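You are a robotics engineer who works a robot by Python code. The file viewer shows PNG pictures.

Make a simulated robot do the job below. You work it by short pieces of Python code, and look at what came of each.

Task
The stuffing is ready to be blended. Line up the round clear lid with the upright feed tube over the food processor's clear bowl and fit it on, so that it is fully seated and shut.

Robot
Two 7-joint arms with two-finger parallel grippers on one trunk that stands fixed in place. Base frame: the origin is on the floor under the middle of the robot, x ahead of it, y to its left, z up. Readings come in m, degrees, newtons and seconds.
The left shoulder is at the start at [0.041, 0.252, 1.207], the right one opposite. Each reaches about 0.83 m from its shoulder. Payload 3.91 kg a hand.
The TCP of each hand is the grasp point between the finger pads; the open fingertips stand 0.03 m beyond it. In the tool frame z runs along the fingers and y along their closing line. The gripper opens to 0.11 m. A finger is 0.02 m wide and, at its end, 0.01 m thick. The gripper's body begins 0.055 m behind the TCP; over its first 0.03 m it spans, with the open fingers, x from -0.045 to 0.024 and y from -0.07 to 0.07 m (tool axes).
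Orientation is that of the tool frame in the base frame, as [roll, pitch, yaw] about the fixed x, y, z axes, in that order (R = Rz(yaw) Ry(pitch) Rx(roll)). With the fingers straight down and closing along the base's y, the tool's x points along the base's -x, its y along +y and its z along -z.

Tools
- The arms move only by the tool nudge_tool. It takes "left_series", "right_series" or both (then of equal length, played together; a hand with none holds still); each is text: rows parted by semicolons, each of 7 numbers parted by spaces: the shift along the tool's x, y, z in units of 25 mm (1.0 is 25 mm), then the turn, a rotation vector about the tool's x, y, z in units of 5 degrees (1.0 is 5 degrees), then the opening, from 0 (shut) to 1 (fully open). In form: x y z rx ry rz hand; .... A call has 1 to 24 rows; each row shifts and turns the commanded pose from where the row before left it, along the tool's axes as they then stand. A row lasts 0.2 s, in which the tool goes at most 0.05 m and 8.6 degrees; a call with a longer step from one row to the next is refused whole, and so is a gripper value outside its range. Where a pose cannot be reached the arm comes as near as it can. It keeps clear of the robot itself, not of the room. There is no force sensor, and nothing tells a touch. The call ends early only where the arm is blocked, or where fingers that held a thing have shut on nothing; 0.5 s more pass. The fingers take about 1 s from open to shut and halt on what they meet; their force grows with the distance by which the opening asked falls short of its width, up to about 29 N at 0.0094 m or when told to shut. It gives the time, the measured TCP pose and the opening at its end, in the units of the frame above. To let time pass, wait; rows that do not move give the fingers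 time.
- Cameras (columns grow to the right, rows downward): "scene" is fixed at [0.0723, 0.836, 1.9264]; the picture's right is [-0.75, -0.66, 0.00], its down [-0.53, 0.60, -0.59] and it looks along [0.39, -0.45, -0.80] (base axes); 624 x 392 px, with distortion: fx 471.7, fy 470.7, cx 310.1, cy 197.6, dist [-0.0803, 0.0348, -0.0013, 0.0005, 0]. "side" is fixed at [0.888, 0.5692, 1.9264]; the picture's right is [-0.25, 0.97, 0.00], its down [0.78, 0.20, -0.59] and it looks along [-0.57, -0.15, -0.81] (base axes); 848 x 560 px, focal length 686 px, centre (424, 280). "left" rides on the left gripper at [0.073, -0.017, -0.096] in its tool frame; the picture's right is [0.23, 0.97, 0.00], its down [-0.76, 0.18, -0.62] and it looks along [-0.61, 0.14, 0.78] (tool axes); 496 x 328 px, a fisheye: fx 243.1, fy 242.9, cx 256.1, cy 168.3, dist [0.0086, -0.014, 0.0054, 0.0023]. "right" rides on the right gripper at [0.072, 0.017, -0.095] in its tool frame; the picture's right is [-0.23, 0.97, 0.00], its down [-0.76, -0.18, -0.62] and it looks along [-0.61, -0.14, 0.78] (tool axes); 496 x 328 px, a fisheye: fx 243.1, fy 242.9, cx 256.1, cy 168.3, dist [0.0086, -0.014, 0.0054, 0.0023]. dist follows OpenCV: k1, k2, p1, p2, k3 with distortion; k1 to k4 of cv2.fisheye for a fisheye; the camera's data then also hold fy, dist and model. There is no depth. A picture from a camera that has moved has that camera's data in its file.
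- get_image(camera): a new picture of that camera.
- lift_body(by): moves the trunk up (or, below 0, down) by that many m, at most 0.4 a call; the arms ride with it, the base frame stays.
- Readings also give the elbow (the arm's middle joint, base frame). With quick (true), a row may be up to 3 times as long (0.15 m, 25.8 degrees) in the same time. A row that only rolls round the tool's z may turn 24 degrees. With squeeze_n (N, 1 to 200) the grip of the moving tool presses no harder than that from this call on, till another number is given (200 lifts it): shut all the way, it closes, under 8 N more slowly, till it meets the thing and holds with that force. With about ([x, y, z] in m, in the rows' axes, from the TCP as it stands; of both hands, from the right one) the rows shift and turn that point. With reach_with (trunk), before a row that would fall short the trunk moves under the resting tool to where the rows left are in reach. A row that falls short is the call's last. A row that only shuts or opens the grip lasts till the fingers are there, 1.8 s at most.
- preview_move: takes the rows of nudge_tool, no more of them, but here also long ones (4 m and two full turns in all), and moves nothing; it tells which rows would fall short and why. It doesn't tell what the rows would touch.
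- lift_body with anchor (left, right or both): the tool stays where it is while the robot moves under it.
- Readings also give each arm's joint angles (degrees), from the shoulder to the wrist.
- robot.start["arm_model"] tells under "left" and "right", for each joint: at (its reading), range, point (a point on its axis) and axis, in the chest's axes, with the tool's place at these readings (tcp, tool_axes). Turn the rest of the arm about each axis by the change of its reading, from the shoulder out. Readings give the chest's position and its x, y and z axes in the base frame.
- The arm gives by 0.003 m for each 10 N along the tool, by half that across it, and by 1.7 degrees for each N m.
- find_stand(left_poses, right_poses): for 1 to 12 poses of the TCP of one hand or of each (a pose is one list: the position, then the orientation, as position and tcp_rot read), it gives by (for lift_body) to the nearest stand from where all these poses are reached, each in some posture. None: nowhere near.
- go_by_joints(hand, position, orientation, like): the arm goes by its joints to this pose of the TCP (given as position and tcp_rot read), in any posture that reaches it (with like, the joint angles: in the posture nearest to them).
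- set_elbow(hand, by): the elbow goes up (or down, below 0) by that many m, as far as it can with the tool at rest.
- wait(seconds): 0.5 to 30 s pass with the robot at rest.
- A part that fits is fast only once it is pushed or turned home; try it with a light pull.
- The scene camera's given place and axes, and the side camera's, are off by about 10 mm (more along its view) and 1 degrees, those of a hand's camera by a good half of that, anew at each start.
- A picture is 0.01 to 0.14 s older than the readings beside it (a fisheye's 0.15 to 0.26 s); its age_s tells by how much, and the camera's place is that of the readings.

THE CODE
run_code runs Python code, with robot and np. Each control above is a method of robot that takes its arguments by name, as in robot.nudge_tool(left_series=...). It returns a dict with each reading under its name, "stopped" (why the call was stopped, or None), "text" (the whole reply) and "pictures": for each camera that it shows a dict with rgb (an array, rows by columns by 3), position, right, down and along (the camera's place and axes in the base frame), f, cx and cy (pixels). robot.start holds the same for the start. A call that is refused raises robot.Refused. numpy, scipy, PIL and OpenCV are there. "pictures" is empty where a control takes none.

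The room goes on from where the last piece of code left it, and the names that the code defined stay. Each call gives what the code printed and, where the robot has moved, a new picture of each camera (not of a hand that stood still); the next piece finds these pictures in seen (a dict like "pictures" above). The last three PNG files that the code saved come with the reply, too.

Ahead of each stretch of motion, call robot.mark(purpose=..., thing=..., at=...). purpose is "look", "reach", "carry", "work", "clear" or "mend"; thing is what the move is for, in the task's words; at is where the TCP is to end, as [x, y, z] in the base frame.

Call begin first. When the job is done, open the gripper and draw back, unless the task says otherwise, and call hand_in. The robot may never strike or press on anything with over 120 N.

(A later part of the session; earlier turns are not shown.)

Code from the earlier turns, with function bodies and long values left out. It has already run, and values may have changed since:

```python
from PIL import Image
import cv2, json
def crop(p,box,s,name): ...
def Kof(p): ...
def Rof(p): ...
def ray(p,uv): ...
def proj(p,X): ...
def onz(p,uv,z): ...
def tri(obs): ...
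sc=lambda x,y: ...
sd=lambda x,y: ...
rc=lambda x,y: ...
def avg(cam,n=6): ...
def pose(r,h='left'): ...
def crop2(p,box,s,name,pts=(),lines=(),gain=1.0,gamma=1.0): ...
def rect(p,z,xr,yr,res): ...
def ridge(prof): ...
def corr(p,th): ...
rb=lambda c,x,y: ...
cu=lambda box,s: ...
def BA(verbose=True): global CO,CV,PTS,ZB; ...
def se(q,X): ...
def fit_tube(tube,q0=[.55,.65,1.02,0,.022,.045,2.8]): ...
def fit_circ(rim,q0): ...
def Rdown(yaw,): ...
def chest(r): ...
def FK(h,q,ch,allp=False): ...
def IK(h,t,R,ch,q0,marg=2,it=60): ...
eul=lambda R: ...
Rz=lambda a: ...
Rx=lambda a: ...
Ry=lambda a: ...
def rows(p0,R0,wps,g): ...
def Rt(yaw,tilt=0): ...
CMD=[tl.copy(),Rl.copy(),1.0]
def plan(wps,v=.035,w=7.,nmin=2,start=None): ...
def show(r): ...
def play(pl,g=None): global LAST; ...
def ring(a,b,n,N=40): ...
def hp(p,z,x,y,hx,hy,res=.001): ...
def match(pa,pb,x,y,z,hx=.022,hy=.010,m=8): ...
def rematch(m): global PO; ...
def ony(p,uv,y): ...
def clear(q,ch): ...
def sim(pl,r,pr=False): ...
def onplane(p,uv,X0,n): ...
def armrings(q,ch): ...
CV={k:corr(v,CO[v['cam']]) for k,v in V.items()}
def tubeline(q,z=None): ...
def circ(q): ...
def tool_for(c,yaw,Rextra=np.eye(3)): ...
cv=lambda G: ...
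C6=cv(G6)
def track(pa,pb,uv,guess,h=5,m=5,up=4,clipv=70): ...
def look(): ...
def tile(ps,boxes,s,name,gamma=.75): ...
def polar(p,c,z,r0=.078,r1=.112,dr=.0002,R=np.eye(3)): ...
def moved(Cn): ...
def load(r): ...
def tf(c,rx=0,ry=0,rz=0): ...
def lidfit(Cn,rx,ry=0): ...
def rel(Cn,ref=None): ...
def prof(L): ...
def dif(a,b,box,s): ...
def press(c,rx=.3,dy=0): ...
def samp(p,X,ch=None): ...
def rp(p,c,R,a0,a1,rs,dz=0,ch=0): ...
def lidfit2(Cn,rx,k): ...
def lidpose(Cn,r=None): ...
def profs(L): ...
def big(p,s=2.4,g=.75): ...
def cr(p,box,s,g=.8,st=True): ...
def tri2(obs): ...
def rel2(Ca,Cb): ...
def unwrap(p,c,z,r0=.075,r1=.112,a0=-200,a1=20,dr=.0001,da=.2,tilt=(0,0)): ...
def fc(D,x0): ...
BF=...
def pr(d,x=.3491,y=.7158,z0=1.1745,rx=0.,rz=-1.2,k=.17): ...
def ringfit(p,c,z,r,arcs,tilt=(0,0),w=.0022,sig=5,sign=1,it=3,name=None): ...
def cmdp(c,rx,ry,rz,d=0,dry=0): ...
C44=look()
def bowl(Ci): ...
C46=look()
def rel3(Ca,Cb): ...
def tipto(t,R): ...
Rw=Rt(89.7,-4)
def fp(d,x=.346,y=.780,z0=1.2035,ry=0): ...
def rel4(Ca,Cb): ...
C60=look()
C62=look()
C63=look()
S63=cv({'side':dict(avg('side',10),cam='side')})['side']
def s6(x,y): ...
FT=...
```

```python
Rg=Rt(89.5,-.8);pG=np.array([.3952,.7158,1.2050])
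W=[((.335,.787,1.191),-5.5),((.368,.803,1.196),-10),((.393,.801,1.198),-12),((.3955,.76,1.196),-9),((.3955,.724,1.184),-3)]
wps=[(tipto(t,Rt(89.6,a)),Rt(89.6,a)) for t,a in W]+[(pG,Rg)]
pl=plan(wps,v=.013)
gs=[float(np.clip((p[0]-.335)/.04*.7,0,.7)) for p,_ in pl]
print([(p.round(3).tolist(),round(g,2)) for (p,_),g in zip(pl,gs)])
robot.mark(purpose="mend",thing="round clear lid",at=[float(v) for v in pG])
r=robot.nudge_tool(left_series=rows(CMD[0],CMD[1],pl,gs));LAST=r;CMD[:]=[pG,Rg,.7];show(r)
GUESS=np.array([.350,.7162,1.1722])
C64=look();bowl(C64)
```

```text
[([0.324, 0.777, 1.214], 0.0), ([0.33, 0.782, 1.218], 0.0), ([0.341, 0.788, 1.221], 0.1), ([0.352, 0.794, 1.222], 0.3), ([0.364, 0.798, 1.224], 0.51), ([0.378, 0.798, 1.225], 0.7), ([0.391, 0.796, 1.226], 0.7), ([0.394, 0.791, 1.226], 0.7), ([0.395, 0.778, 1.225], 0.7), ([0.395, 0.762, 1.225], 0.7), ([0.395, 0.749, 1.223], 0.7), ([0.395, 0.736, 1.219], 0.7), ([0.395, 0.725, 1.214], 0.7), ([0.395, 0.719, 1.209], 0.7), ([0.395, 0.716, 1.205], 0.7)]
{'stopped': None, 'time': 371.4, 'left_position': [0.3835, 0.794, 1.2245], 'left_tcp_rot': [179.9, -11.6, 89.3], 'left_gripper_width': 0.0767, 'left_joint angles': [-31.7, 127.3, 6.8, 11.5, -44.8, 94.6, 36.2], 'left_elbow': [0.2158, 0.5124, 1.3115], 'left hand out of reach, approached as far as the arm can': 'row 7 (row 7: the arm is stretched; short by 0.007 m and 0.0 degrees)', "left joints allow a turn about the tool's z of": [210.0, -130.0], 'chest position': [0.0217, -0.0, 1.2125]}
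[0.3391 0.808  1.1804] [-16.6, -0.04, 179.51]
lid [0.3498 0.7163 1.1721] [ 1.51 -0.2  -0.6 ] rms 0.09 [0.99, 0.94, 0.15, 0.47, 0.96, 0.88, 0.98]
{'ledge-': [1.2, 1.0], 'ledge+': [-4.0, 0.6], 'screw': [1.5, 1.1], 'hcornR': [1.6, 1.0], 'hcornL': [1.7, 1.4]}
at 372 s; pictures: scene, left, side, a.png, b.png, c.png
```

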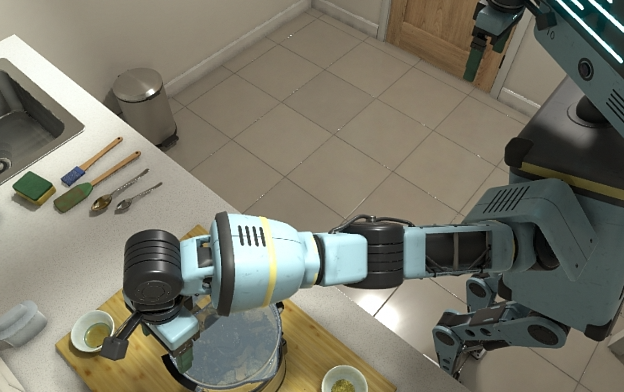

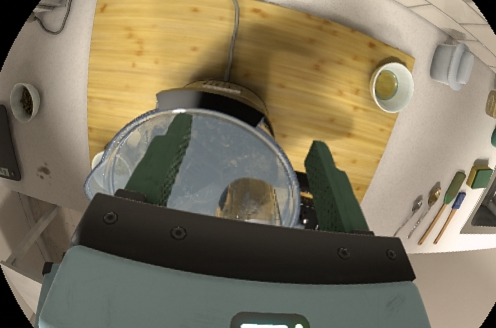

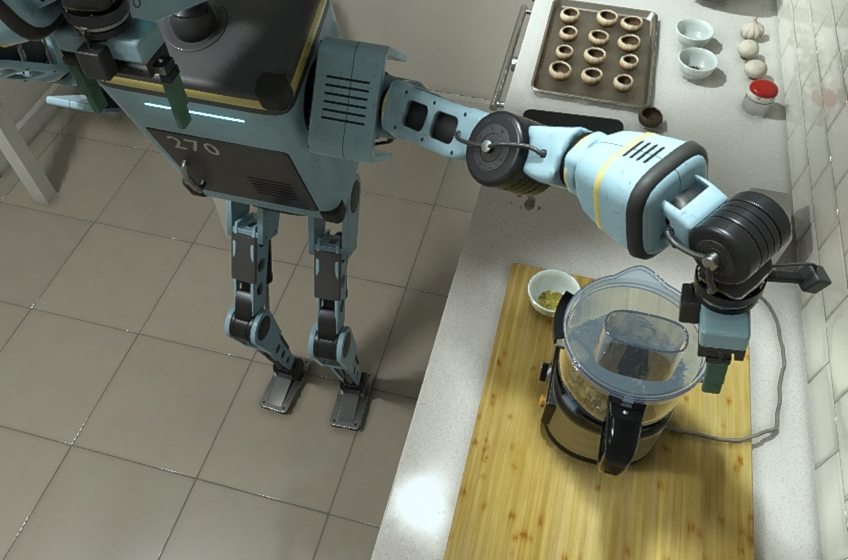

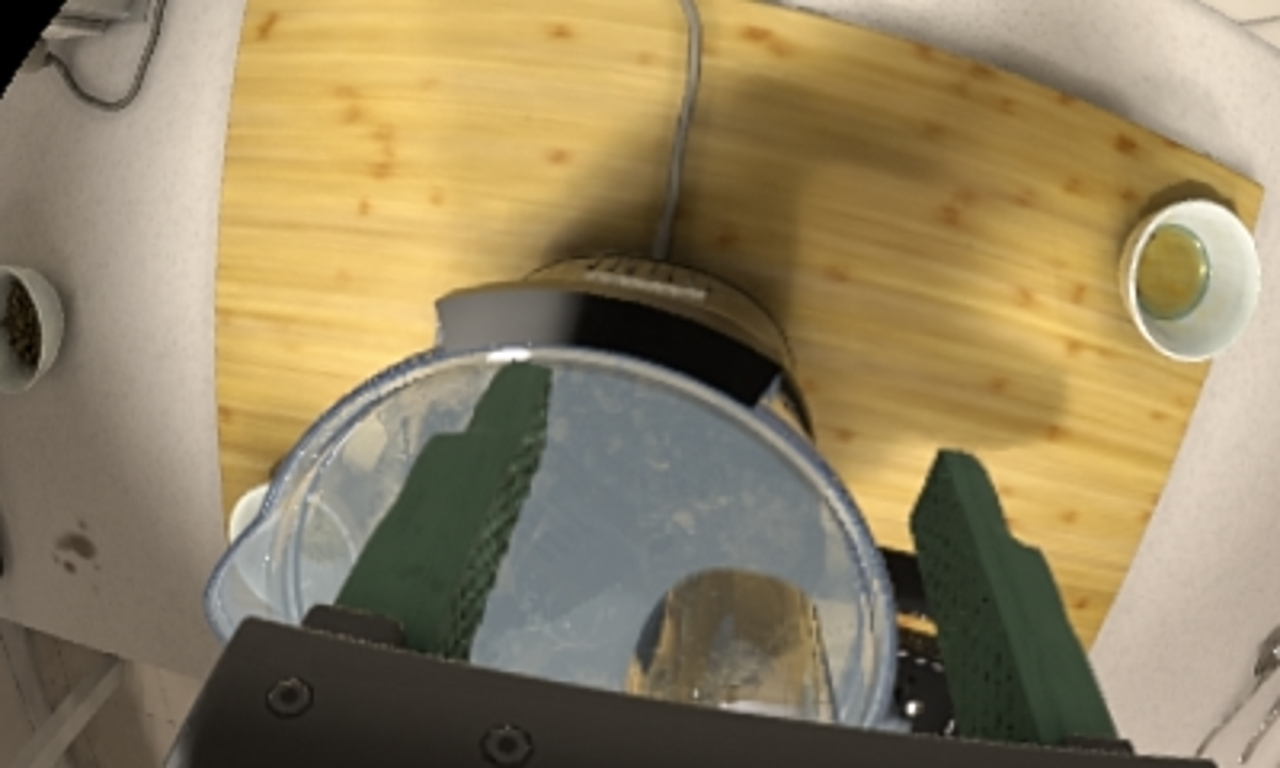

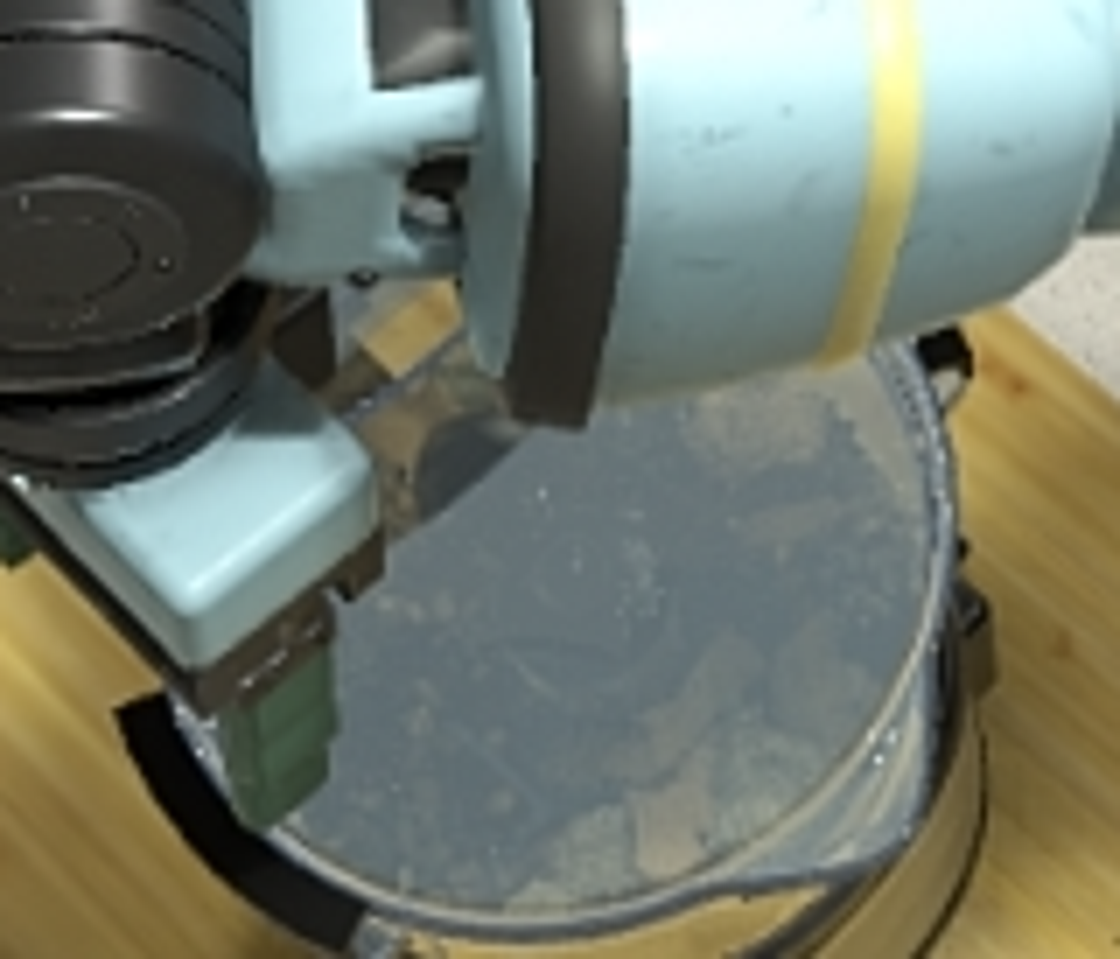

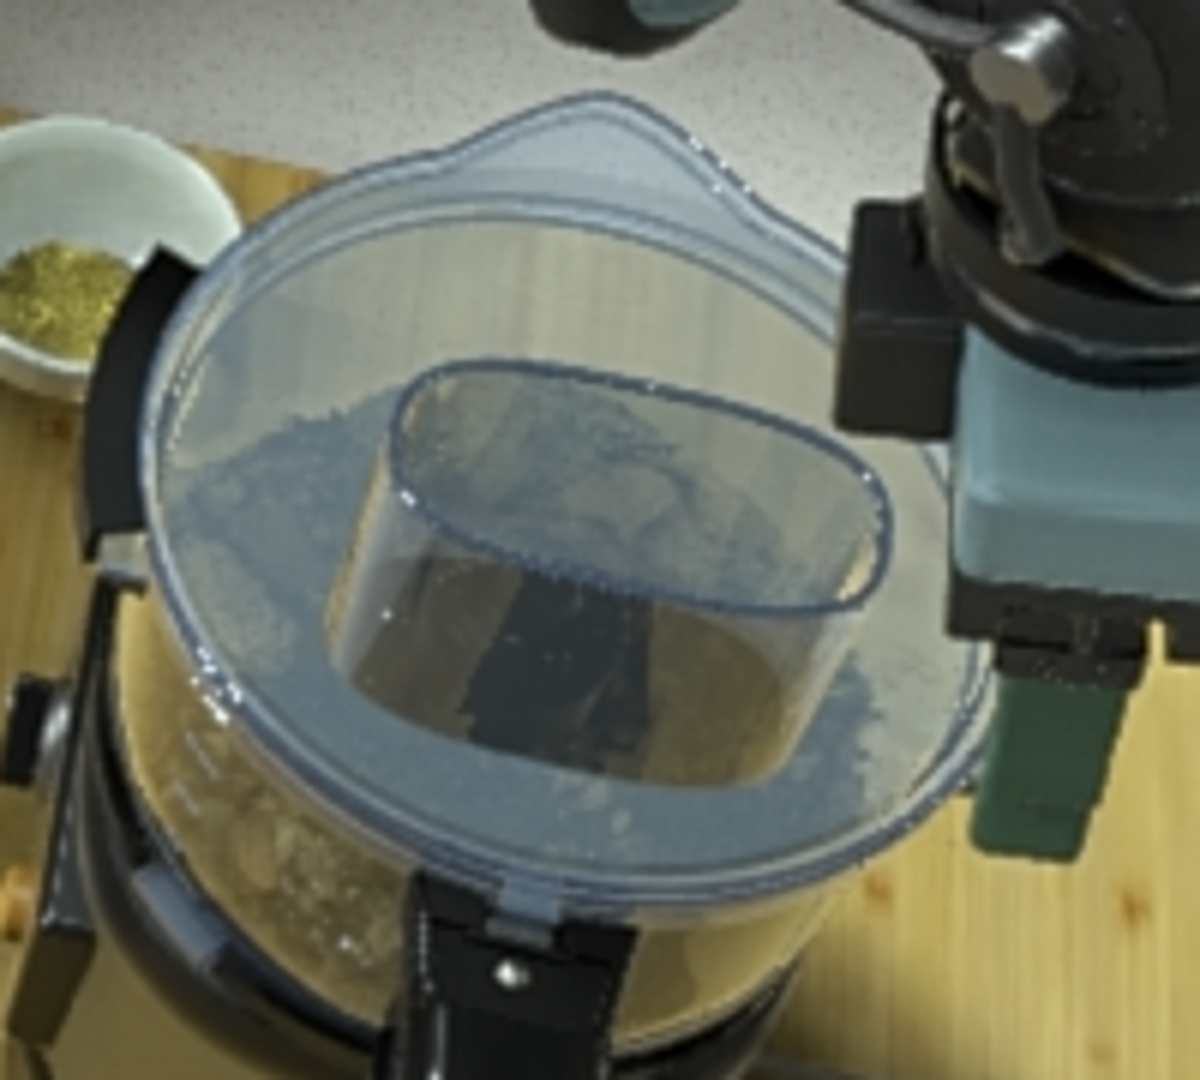

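```python
print(CMD)
print(LAST['text'] if isinstance(LAST,dict) and 'text' in LAST else LAST)
from PIL import Image
for c in ['scene','side','left']:
    r=robot.get_image(camera=c)
    im=r['pictures'][c]['rgb']
    Image.fromarray(im).resize((im.shape[1]*2,im.shape[0]*2),Image.LANCZOS).save(f'now_{c}.png')
```

```text
[array([0.3952, 0.7158, 1.205 ]), array([[ 0.0087,  1.    ,  0.0001],
       [ 0.9999, -0.0087,  0.014 ],
       [ 0.014 ,  0.    , -0.9999]]), 0.7]
time: 371.4
left_position: [0.3835, 0.794, 1.2245]
left_tcp_rot: [179.9, -11.6, 89.3]
left_gripper_width: 0.0767
left_joint angles: [-31.7, 127.3, 6.8, 11.5, -44.8, 94.6, 36.2]
left_elbow: [0.2158, 0.5124, 1.3115]
left hand out of reach, approached as far as the arm can: row 7 (row 7: the arm is stretched; short by 0.007 m and 0.0 degrees)
right_position: [0.2964, 0.0388, 1.3707]
right_tcp_rot: [179.9, 0.1, 180.0]
right_gripper_width: 0.11
right_joint angles: [144.8, 1.3, -65.7, 81.4, -54.0, 115.3, -83.5]
right_elbow: [0.3038, -0.232, 1.4148]
left joints allow a turn about the tool's z of: [210.0, -130.0]
trunk travel left (down, up): [-0.463, 0.051]
chest position: [0.0217, -0.0, 1.2125]
chest axes: [[0.9479, 0.0, -0.3186], [0.0, 1.0, 0.0], [0.3186, 0.0, 0.9479]]
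at 372 s; pictures: now_scene.png, now_side.png, now_left.png
```

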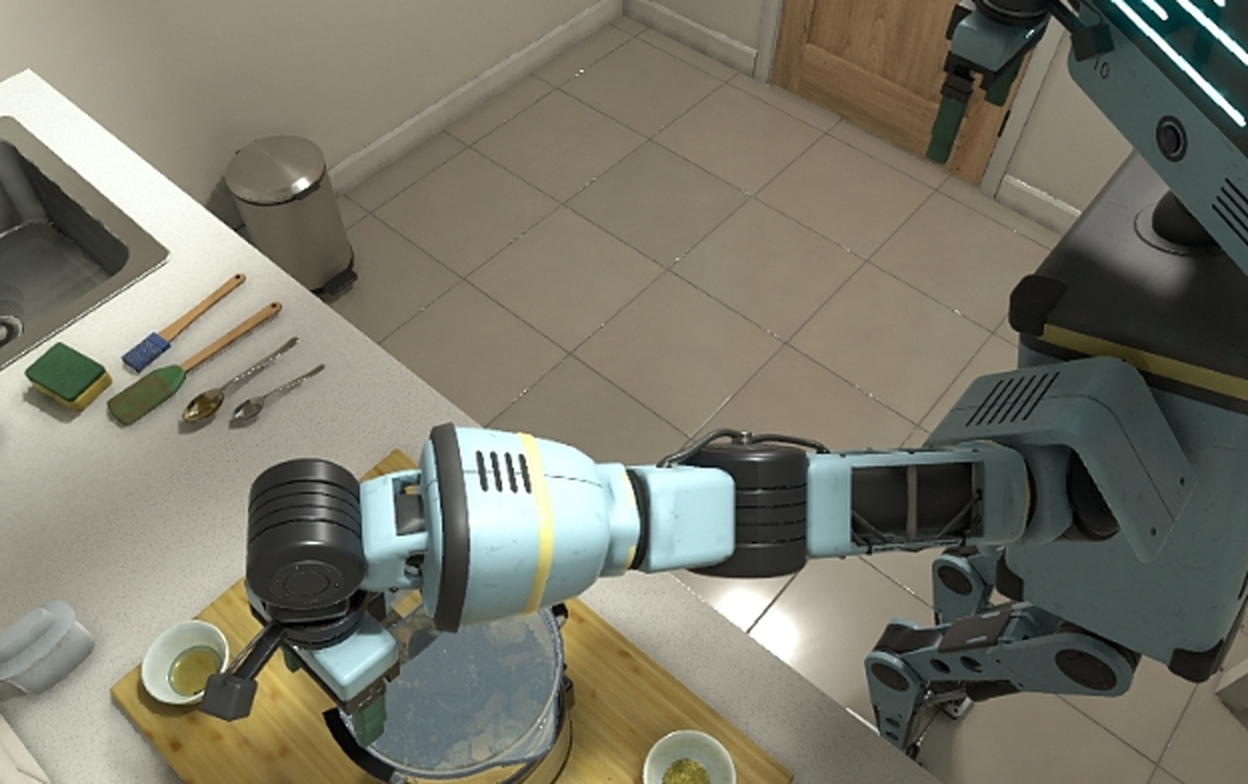

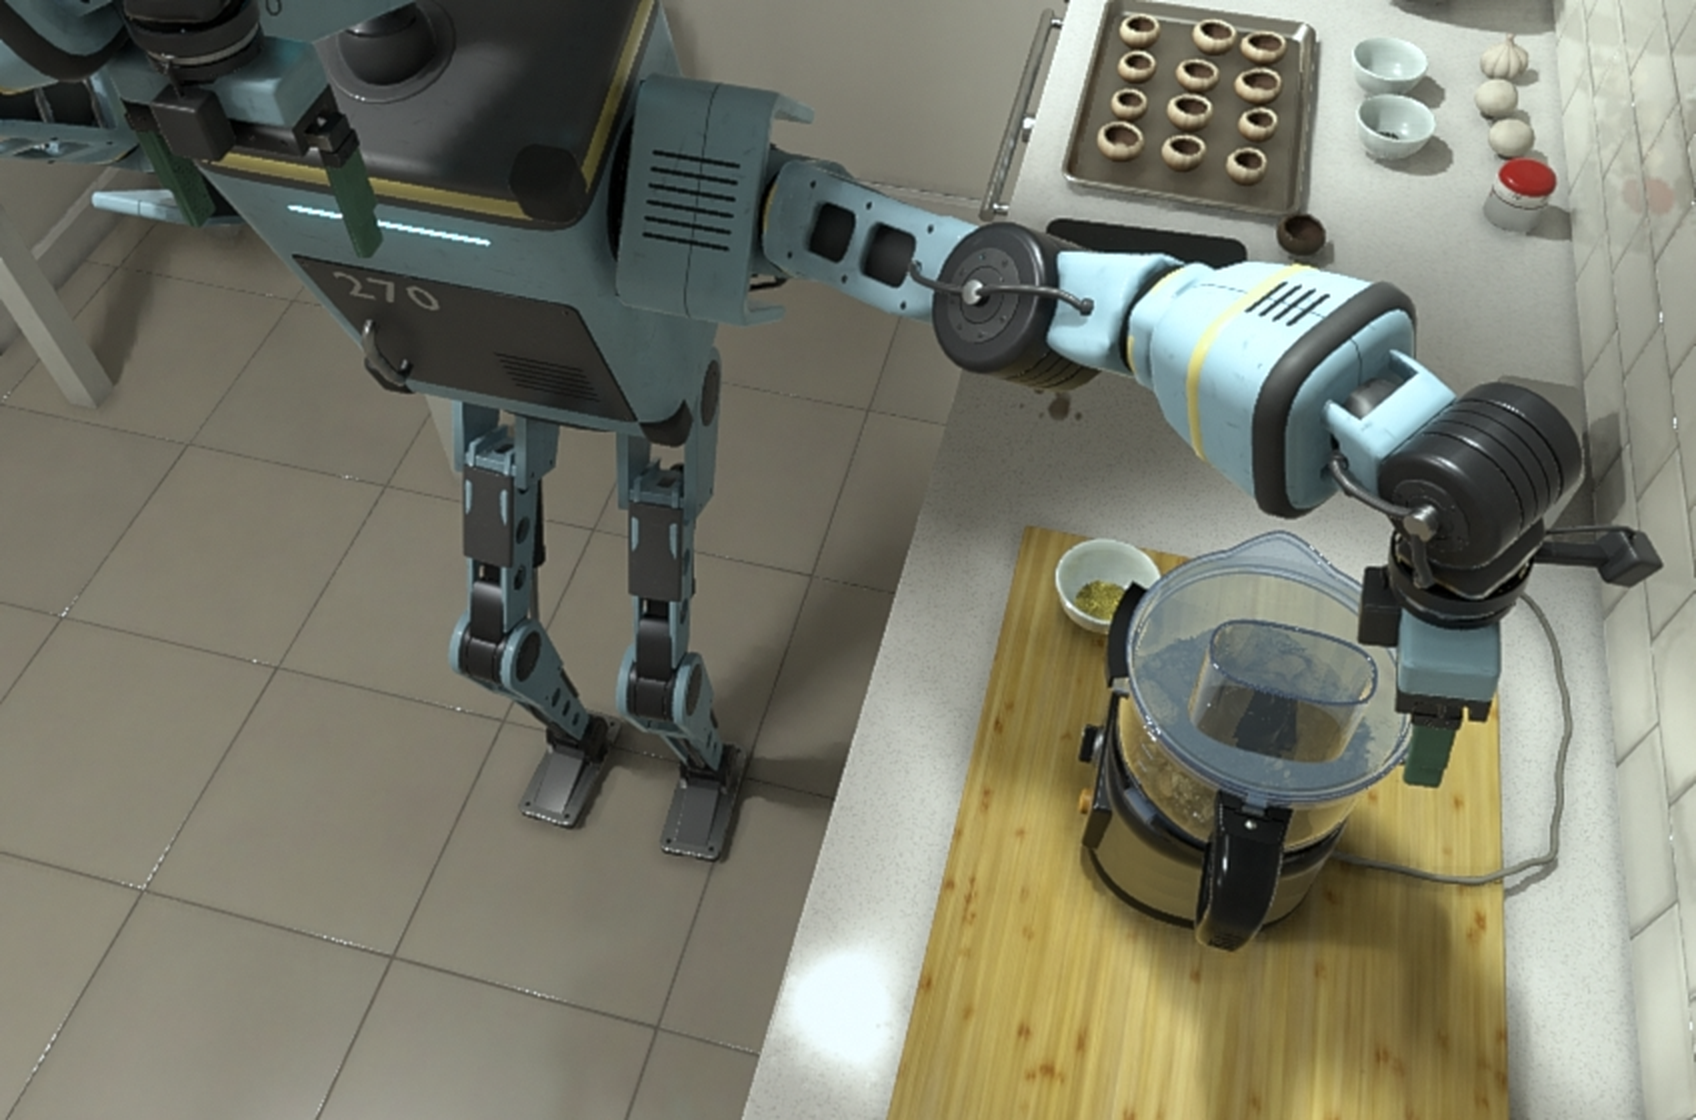

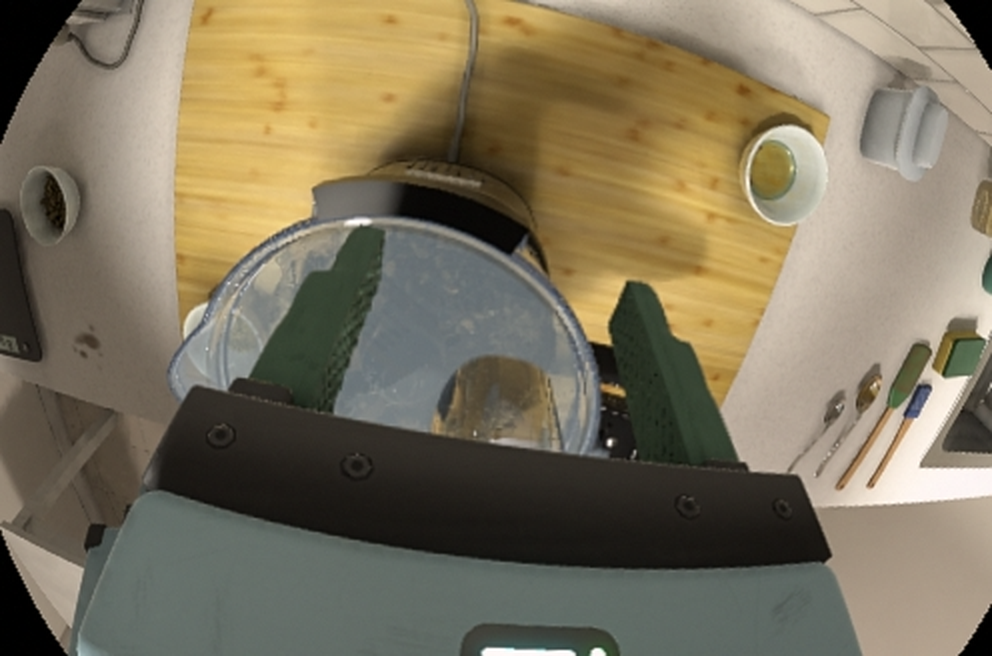

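```python
names=[k for k in globals() if k[0]=='C' and k[1:].isdigit()]
names.sort(key=lambda s:int(s[1:]))
print(names)
for k in names:
    v=globals()[k]
    try: print(k,list(v.keys()),np.round(v['left']['position'],3))
    except Exception as e: print(k,type(v),e)
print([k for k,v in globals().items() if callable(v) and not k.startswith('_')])
print(CV.keys())
def sheet(ks,cam,box,s,nc):
    ims=[]
    for k in ks:
        a=cr(globals()[k][cam],box,s).copy();cv2.putText(a,k,(5,20),0,.7,(255,0,0),2);ims.append(a)
    while len(ims)%nc: ims.append(ims[0]*0)
    return np.vstack([np.hstack(ims[i:i+nc]) for i in range(0,len(ims),nc)])
ok=[k for k in names if isinstance(globals()[k],dict) and 'side' in globals()[k]]
Image.fromarray(sheet(ok[:12],'side',(520,220,760,480),2,4)).save('s1.png')
st=robot.start['pictures']
Image.fromarray(cr(st['side'],(424,200,848,560),4)).save('s2.png')
Image.fromarray(cr(st['scene'],(0,180,400,392),4)).save('s3.png')
```

```text
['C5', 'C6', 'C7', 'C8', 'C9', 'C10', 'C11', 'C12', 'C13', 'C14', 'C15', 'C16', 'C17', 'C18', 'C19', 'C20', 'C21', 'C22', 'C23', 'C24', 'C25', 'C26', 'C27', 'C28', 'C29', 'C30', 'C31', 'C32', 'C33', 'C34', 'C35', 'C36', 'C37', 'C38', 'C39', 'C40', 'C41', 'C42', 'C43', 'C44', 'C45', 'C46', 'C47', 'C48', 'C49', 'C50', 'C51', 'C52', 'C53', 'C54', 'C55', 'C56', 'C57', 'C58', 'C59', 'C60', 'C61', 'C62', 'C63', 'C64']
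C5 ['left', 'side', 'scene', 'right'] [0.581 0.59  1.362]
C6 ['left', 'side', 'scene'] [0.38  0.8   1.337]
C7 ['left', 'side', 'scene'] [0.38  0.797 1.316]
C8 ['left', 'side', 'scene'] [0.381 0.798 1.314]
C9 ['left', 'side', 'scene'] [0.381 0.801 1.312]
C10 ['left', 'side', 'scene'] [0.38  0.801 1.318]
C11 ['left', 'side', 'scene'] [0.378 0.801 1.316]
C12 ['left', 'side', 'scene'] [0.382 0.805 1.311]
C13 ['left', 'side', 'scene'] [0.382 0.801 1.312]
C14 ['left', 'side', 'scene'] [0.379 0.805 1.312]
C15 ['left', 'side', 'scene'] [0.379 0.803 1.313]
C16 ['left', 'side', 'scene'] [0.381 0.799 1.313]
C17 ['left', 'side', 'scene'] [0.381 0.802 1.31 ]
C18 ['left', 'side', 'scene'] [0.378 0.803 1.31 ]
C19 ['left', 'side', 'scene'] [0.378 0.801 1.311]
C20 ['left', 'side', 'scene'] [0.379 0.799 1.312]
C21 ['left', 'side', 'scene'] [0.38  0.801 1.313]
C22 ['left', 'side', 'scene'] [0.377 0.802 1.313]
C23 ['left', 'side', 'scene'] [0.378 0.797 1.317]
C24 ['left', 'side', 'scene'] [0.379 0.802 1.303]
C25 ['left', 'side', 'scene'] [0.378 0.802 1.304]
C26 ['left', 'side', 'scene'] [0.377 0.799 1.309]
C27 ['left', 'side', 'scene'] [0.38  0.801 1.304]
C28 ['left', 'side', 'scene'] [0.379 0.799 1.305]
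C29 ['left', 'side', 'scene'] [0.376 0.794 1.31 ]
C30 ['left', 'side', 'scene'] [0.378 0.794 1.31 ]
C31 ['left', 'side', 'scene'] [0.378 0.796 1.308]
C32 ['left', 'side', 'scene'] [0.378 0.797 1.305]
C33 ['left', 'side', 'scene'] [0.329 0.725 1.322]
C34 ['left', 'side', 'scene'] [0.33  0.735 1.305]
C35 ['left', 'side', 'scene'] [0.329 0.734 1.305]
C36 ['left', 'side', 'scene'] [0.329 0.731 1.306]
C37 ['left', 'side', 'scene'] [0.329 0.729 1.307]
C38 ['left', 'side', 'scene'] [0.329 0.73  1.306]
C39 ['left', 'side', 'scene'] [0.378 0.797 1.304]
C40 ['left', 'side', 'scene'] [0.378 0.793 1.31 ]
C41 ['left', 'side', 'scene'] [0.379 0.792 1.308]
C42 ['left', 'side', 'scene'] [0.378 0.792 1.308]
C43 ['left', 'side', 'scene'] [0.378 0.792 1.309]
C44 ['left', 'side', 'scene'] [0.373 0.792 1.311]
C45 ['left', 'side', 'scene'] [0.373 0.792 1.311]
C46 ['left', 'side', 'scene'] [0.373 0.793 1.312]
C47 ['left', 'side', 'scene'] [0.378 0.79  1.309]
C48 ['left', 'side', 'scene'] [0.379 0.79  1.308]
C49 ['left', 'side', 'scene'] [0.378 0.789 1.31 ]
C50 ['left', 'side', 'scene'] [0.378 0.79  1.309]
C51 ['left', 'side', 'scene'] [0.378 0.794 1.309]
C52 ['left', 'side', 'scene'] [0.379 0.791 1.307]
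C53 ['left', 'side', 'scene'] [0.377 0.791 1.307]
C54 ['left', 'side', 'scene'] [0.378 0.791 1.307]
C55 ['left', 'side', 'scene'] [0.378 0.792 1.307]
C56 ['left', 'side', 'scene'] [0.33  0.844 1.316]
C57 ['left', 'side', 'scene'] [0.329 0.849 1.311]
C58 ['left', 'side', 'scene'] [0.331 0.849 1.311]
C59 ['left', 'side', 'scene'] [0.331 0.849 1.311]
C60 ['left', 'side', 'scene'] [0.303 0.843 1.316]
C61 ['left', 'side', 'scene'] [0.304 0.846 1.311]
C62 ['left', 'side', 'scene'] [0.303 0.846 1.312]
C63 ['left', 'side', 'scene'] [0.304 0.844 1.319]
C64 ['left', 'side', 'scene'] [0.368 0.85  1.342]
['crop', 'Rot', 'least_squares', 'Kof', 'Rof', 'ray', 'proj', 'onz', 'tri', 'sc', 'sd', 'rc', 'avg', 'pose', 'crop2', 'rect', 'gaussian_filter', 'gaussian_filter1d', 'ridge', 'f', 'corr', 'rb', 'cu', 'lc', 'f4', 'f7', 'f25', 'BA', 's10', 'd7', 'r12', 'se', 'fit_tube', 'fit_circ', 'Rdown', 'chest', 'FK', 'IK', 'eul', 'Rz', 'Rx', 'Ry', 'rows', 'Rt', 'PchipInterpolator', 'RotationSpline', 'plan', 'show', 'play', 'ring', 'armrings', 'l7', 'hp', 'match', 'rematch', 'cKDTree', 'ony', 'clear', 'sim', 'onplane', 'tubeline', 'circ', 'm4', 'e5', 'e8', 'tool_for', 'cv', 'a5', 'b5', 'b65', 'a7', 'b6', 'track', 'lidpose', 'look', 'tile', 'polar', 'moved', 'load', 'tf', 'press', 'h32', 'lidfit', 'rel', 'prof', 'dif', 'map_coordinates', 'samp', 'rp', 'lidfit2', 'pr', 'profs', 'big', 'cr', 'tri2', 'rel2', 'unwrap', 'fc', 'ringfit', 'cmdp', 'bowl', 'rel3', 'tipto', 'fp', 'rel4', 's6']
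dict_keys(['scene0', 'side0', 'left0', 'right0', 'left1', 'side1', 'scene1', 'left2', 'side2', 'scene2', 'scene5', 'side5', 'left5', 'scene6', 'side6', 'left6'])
at 372 s; pictures: s1.png, s2.png, s3.png
```

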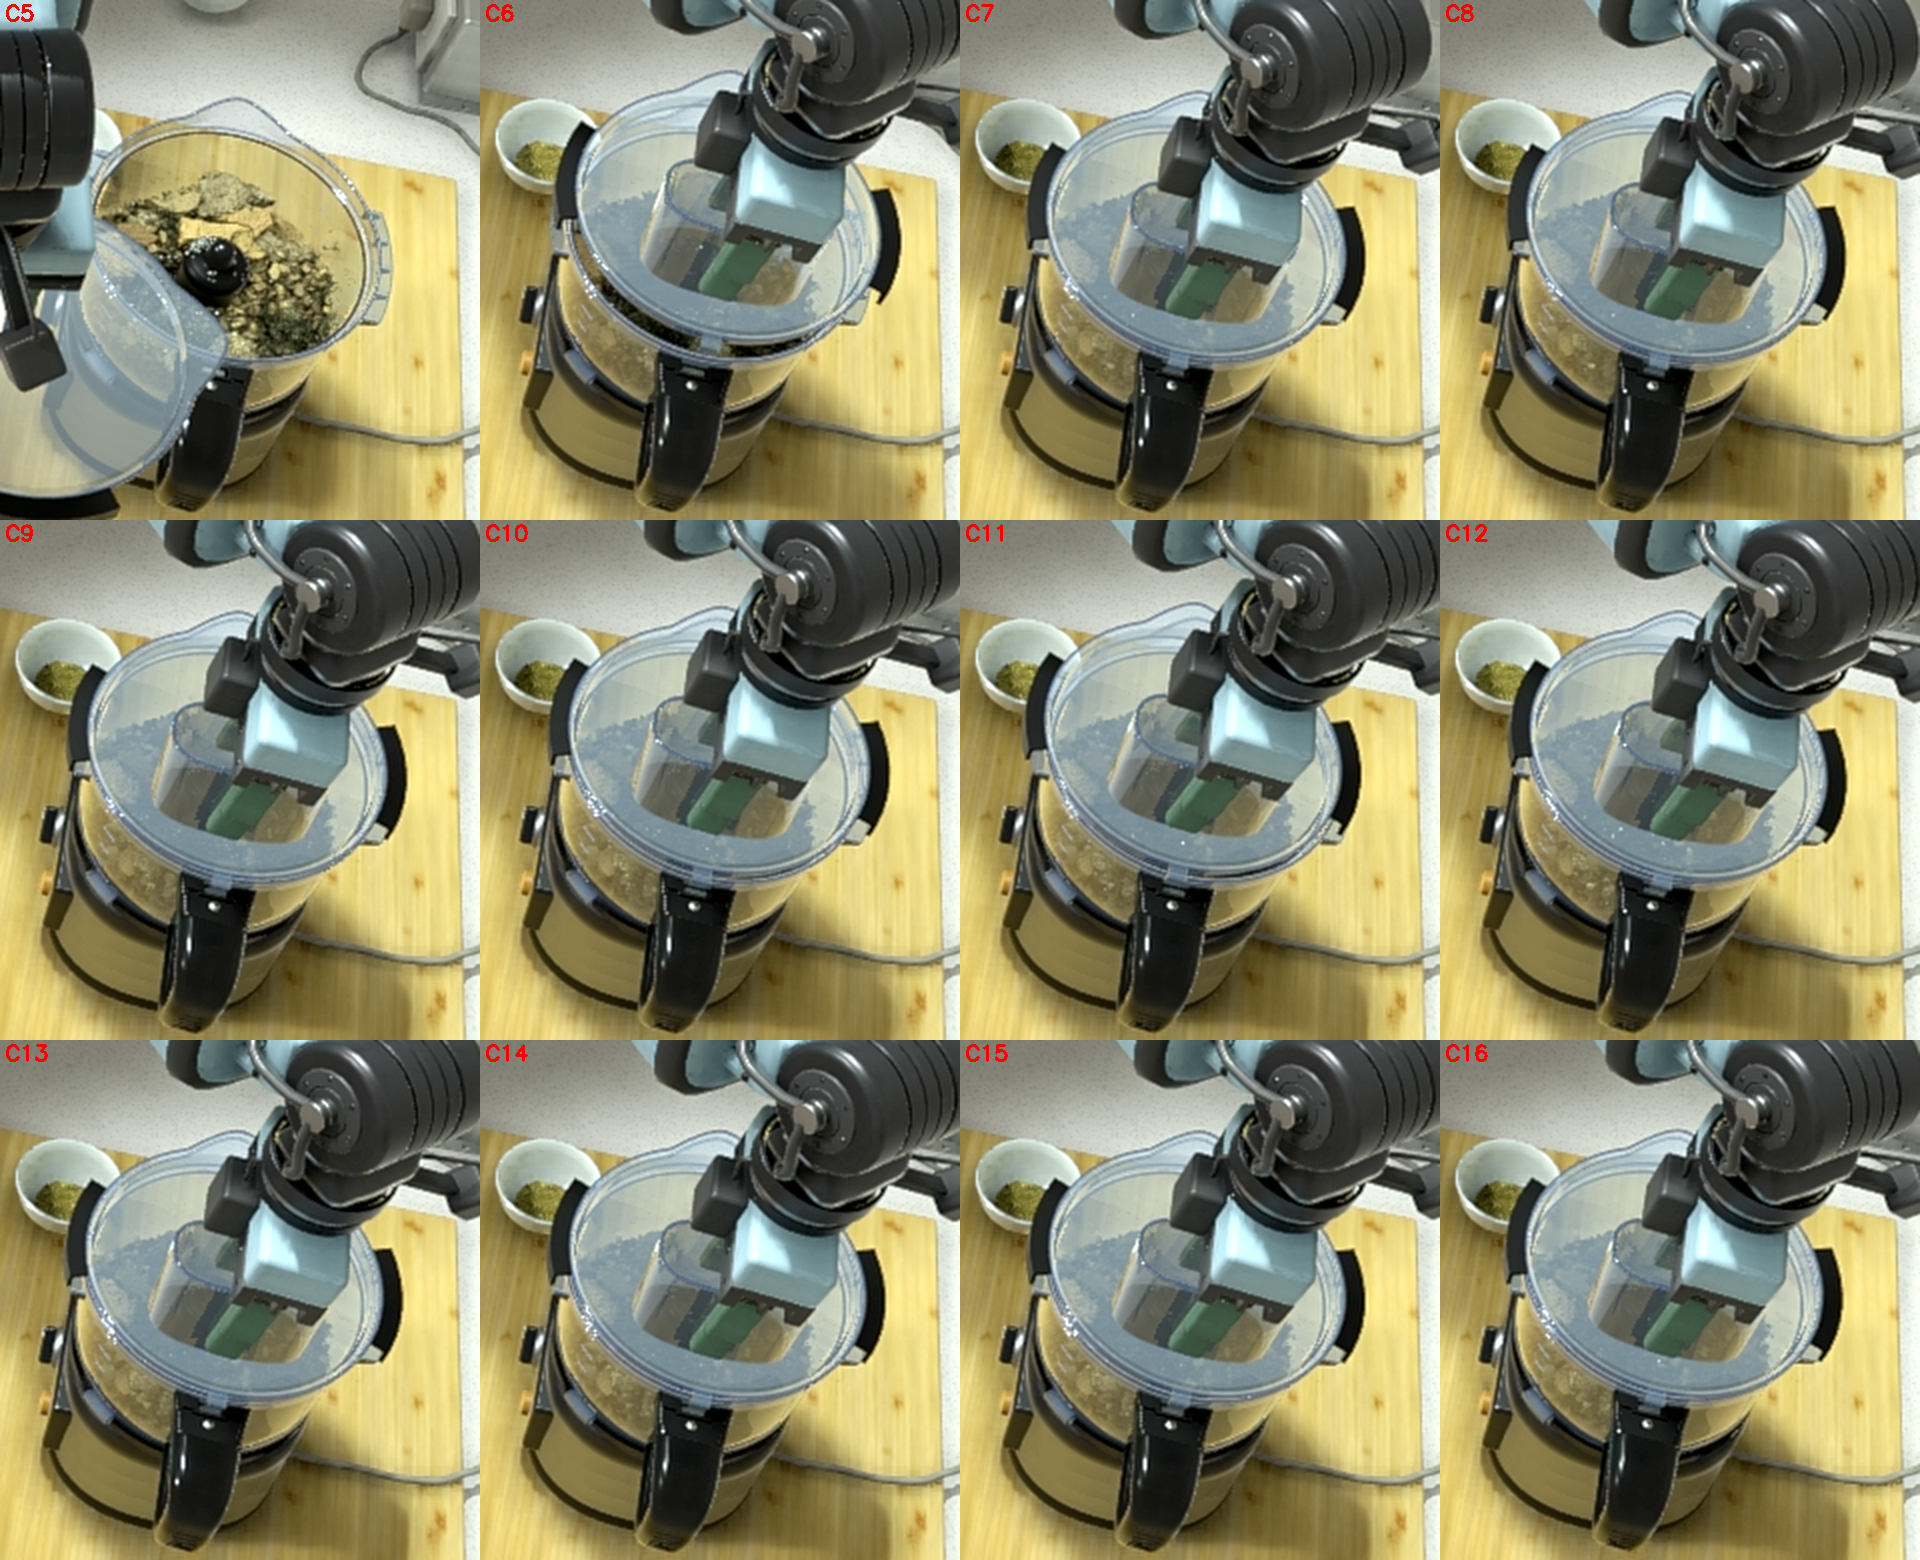

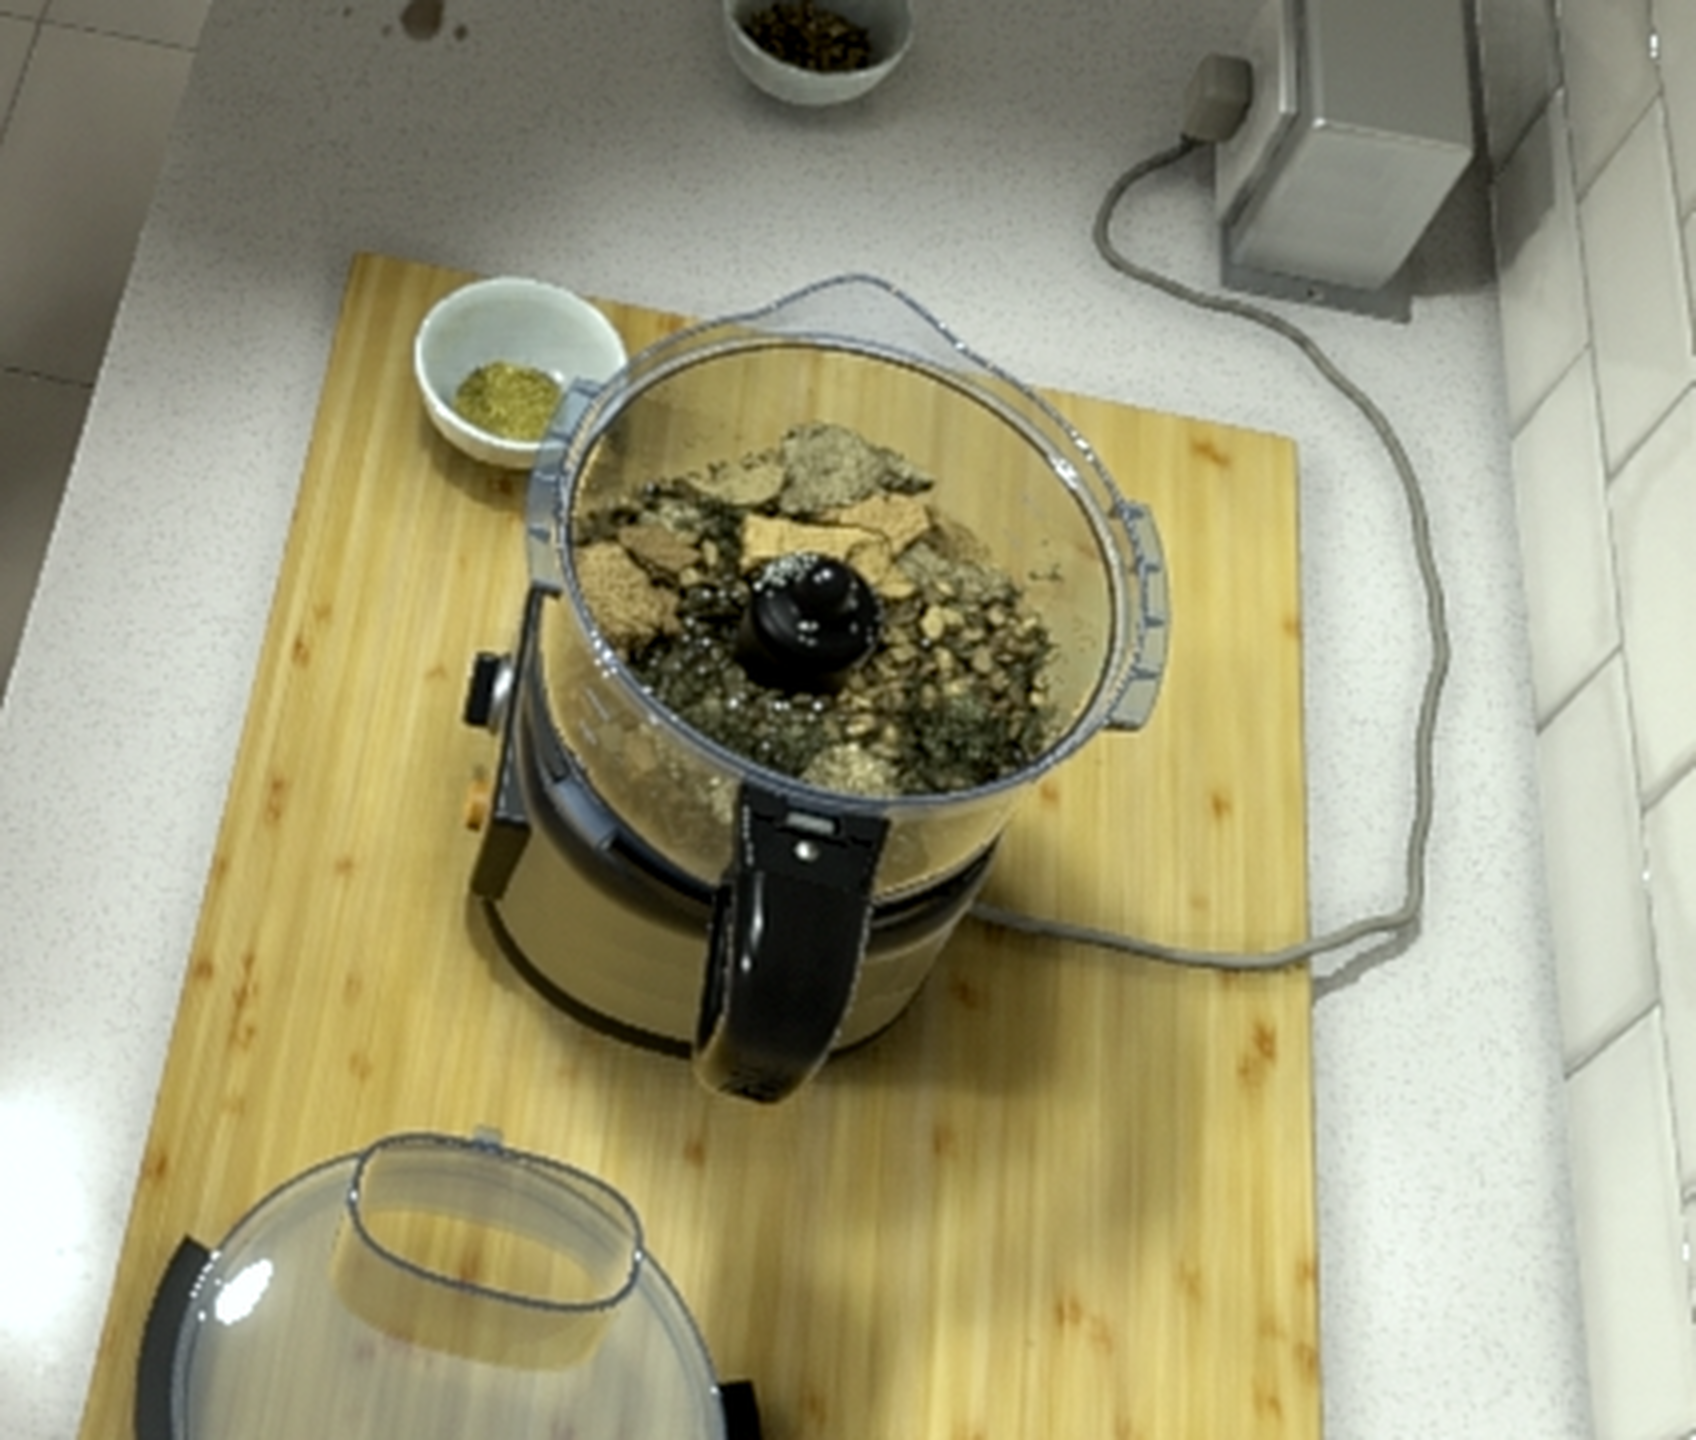

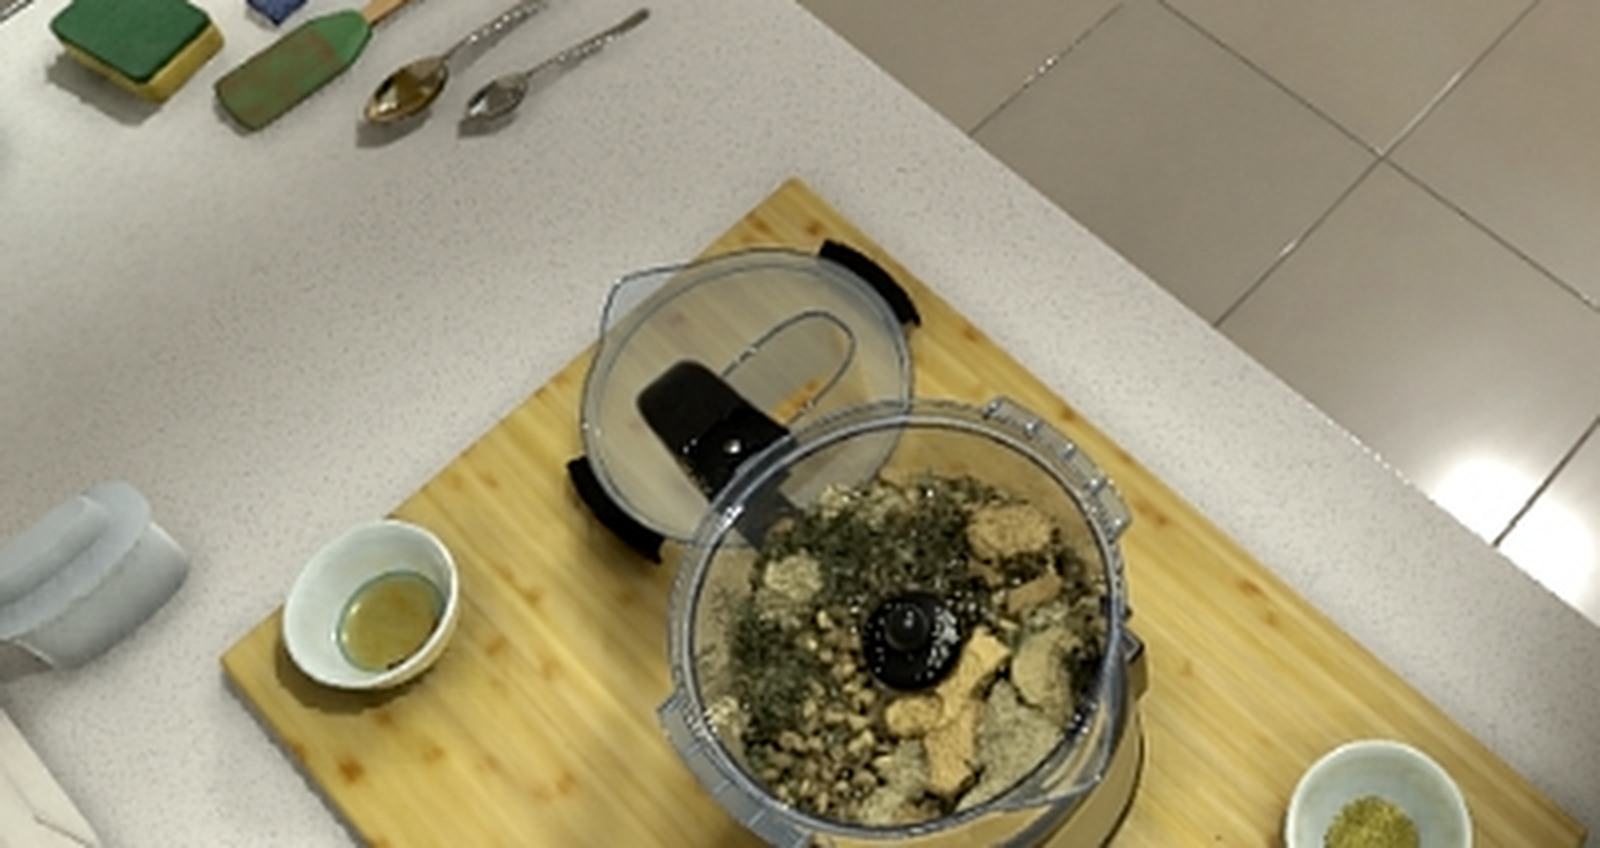

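```python
t,R=pose(LAST);CMD[:]=[t.copy(),R.copy(),.7]
pG=np.array([.3952,.7158,1.205]);Rg=Rt(89.5,-.8)
pl=plan([([.3905,.768,1.218],Rt(89.4,-9)),([.392,.728,1.209],Rt(89.5,-2.5))],v=.02)
print(robot.preview_move(left_series=rows(CMD[0],CMD[1],pl,.7))['text'])
print(BF,GUESS)
```

```text
every row is in reach
{'ledge-': ('side', (559.5, 344.5), 3), 'ledge+': ('side', (704, 380.5), 3), 'screw': ('side', (623.5, 410.5), 4), 'hcornR': ('side', (644, 404), 5), 'hcornL': ('side', (607.5, 397), 4), 'schandle': ('scene', (166, 276), 8)} [0.35   0.7162 1.1722]
at 372 s; pictures: scene, side
```

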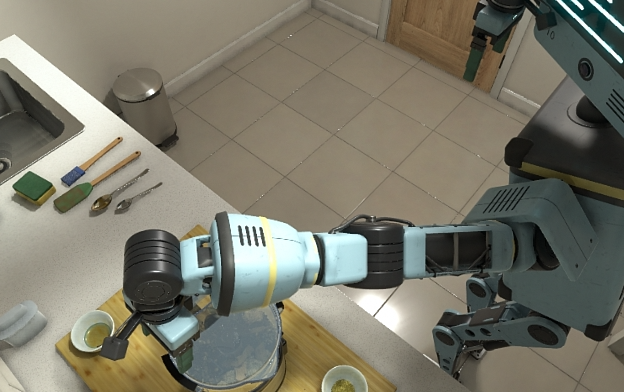

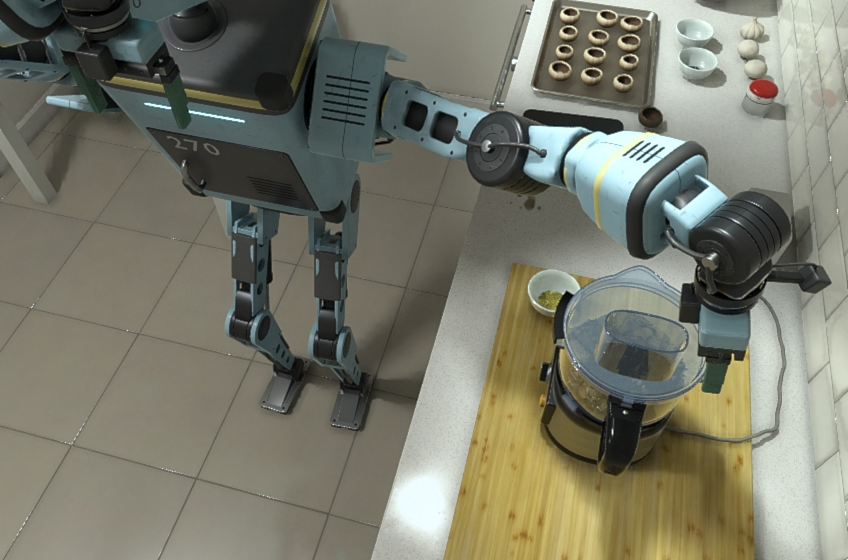

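```python
robot.mark(purpose='reach',thing='feed tube of the round clear lid',at=pG.tolist())
play(pl,.7)
```

```text
{'stopped': None, 'time': 373.0, 'left_position': [0.3905, 0.7272, 1.2084], 'left_tcp_rot': [-179.8, -2.5, 89.3], 'left_gripper_width': 0.0767, 'left_joint angles': [-8.6, 125.5, -0.6, 44.5, -48.3, 91.1, 53.4], 'left_elbow': [0.1549, 0.5228, 1.3649], "left joints allow a turn about the tool's z of": [230.0, -130.0], 'chest position': [0.0215, -0.0, 1.2127]}
err mm [-1.5 -0.8 -0.6] deg [ 0.    0.2  -0.19]
at 373 s; pictures: scene, left, side
```

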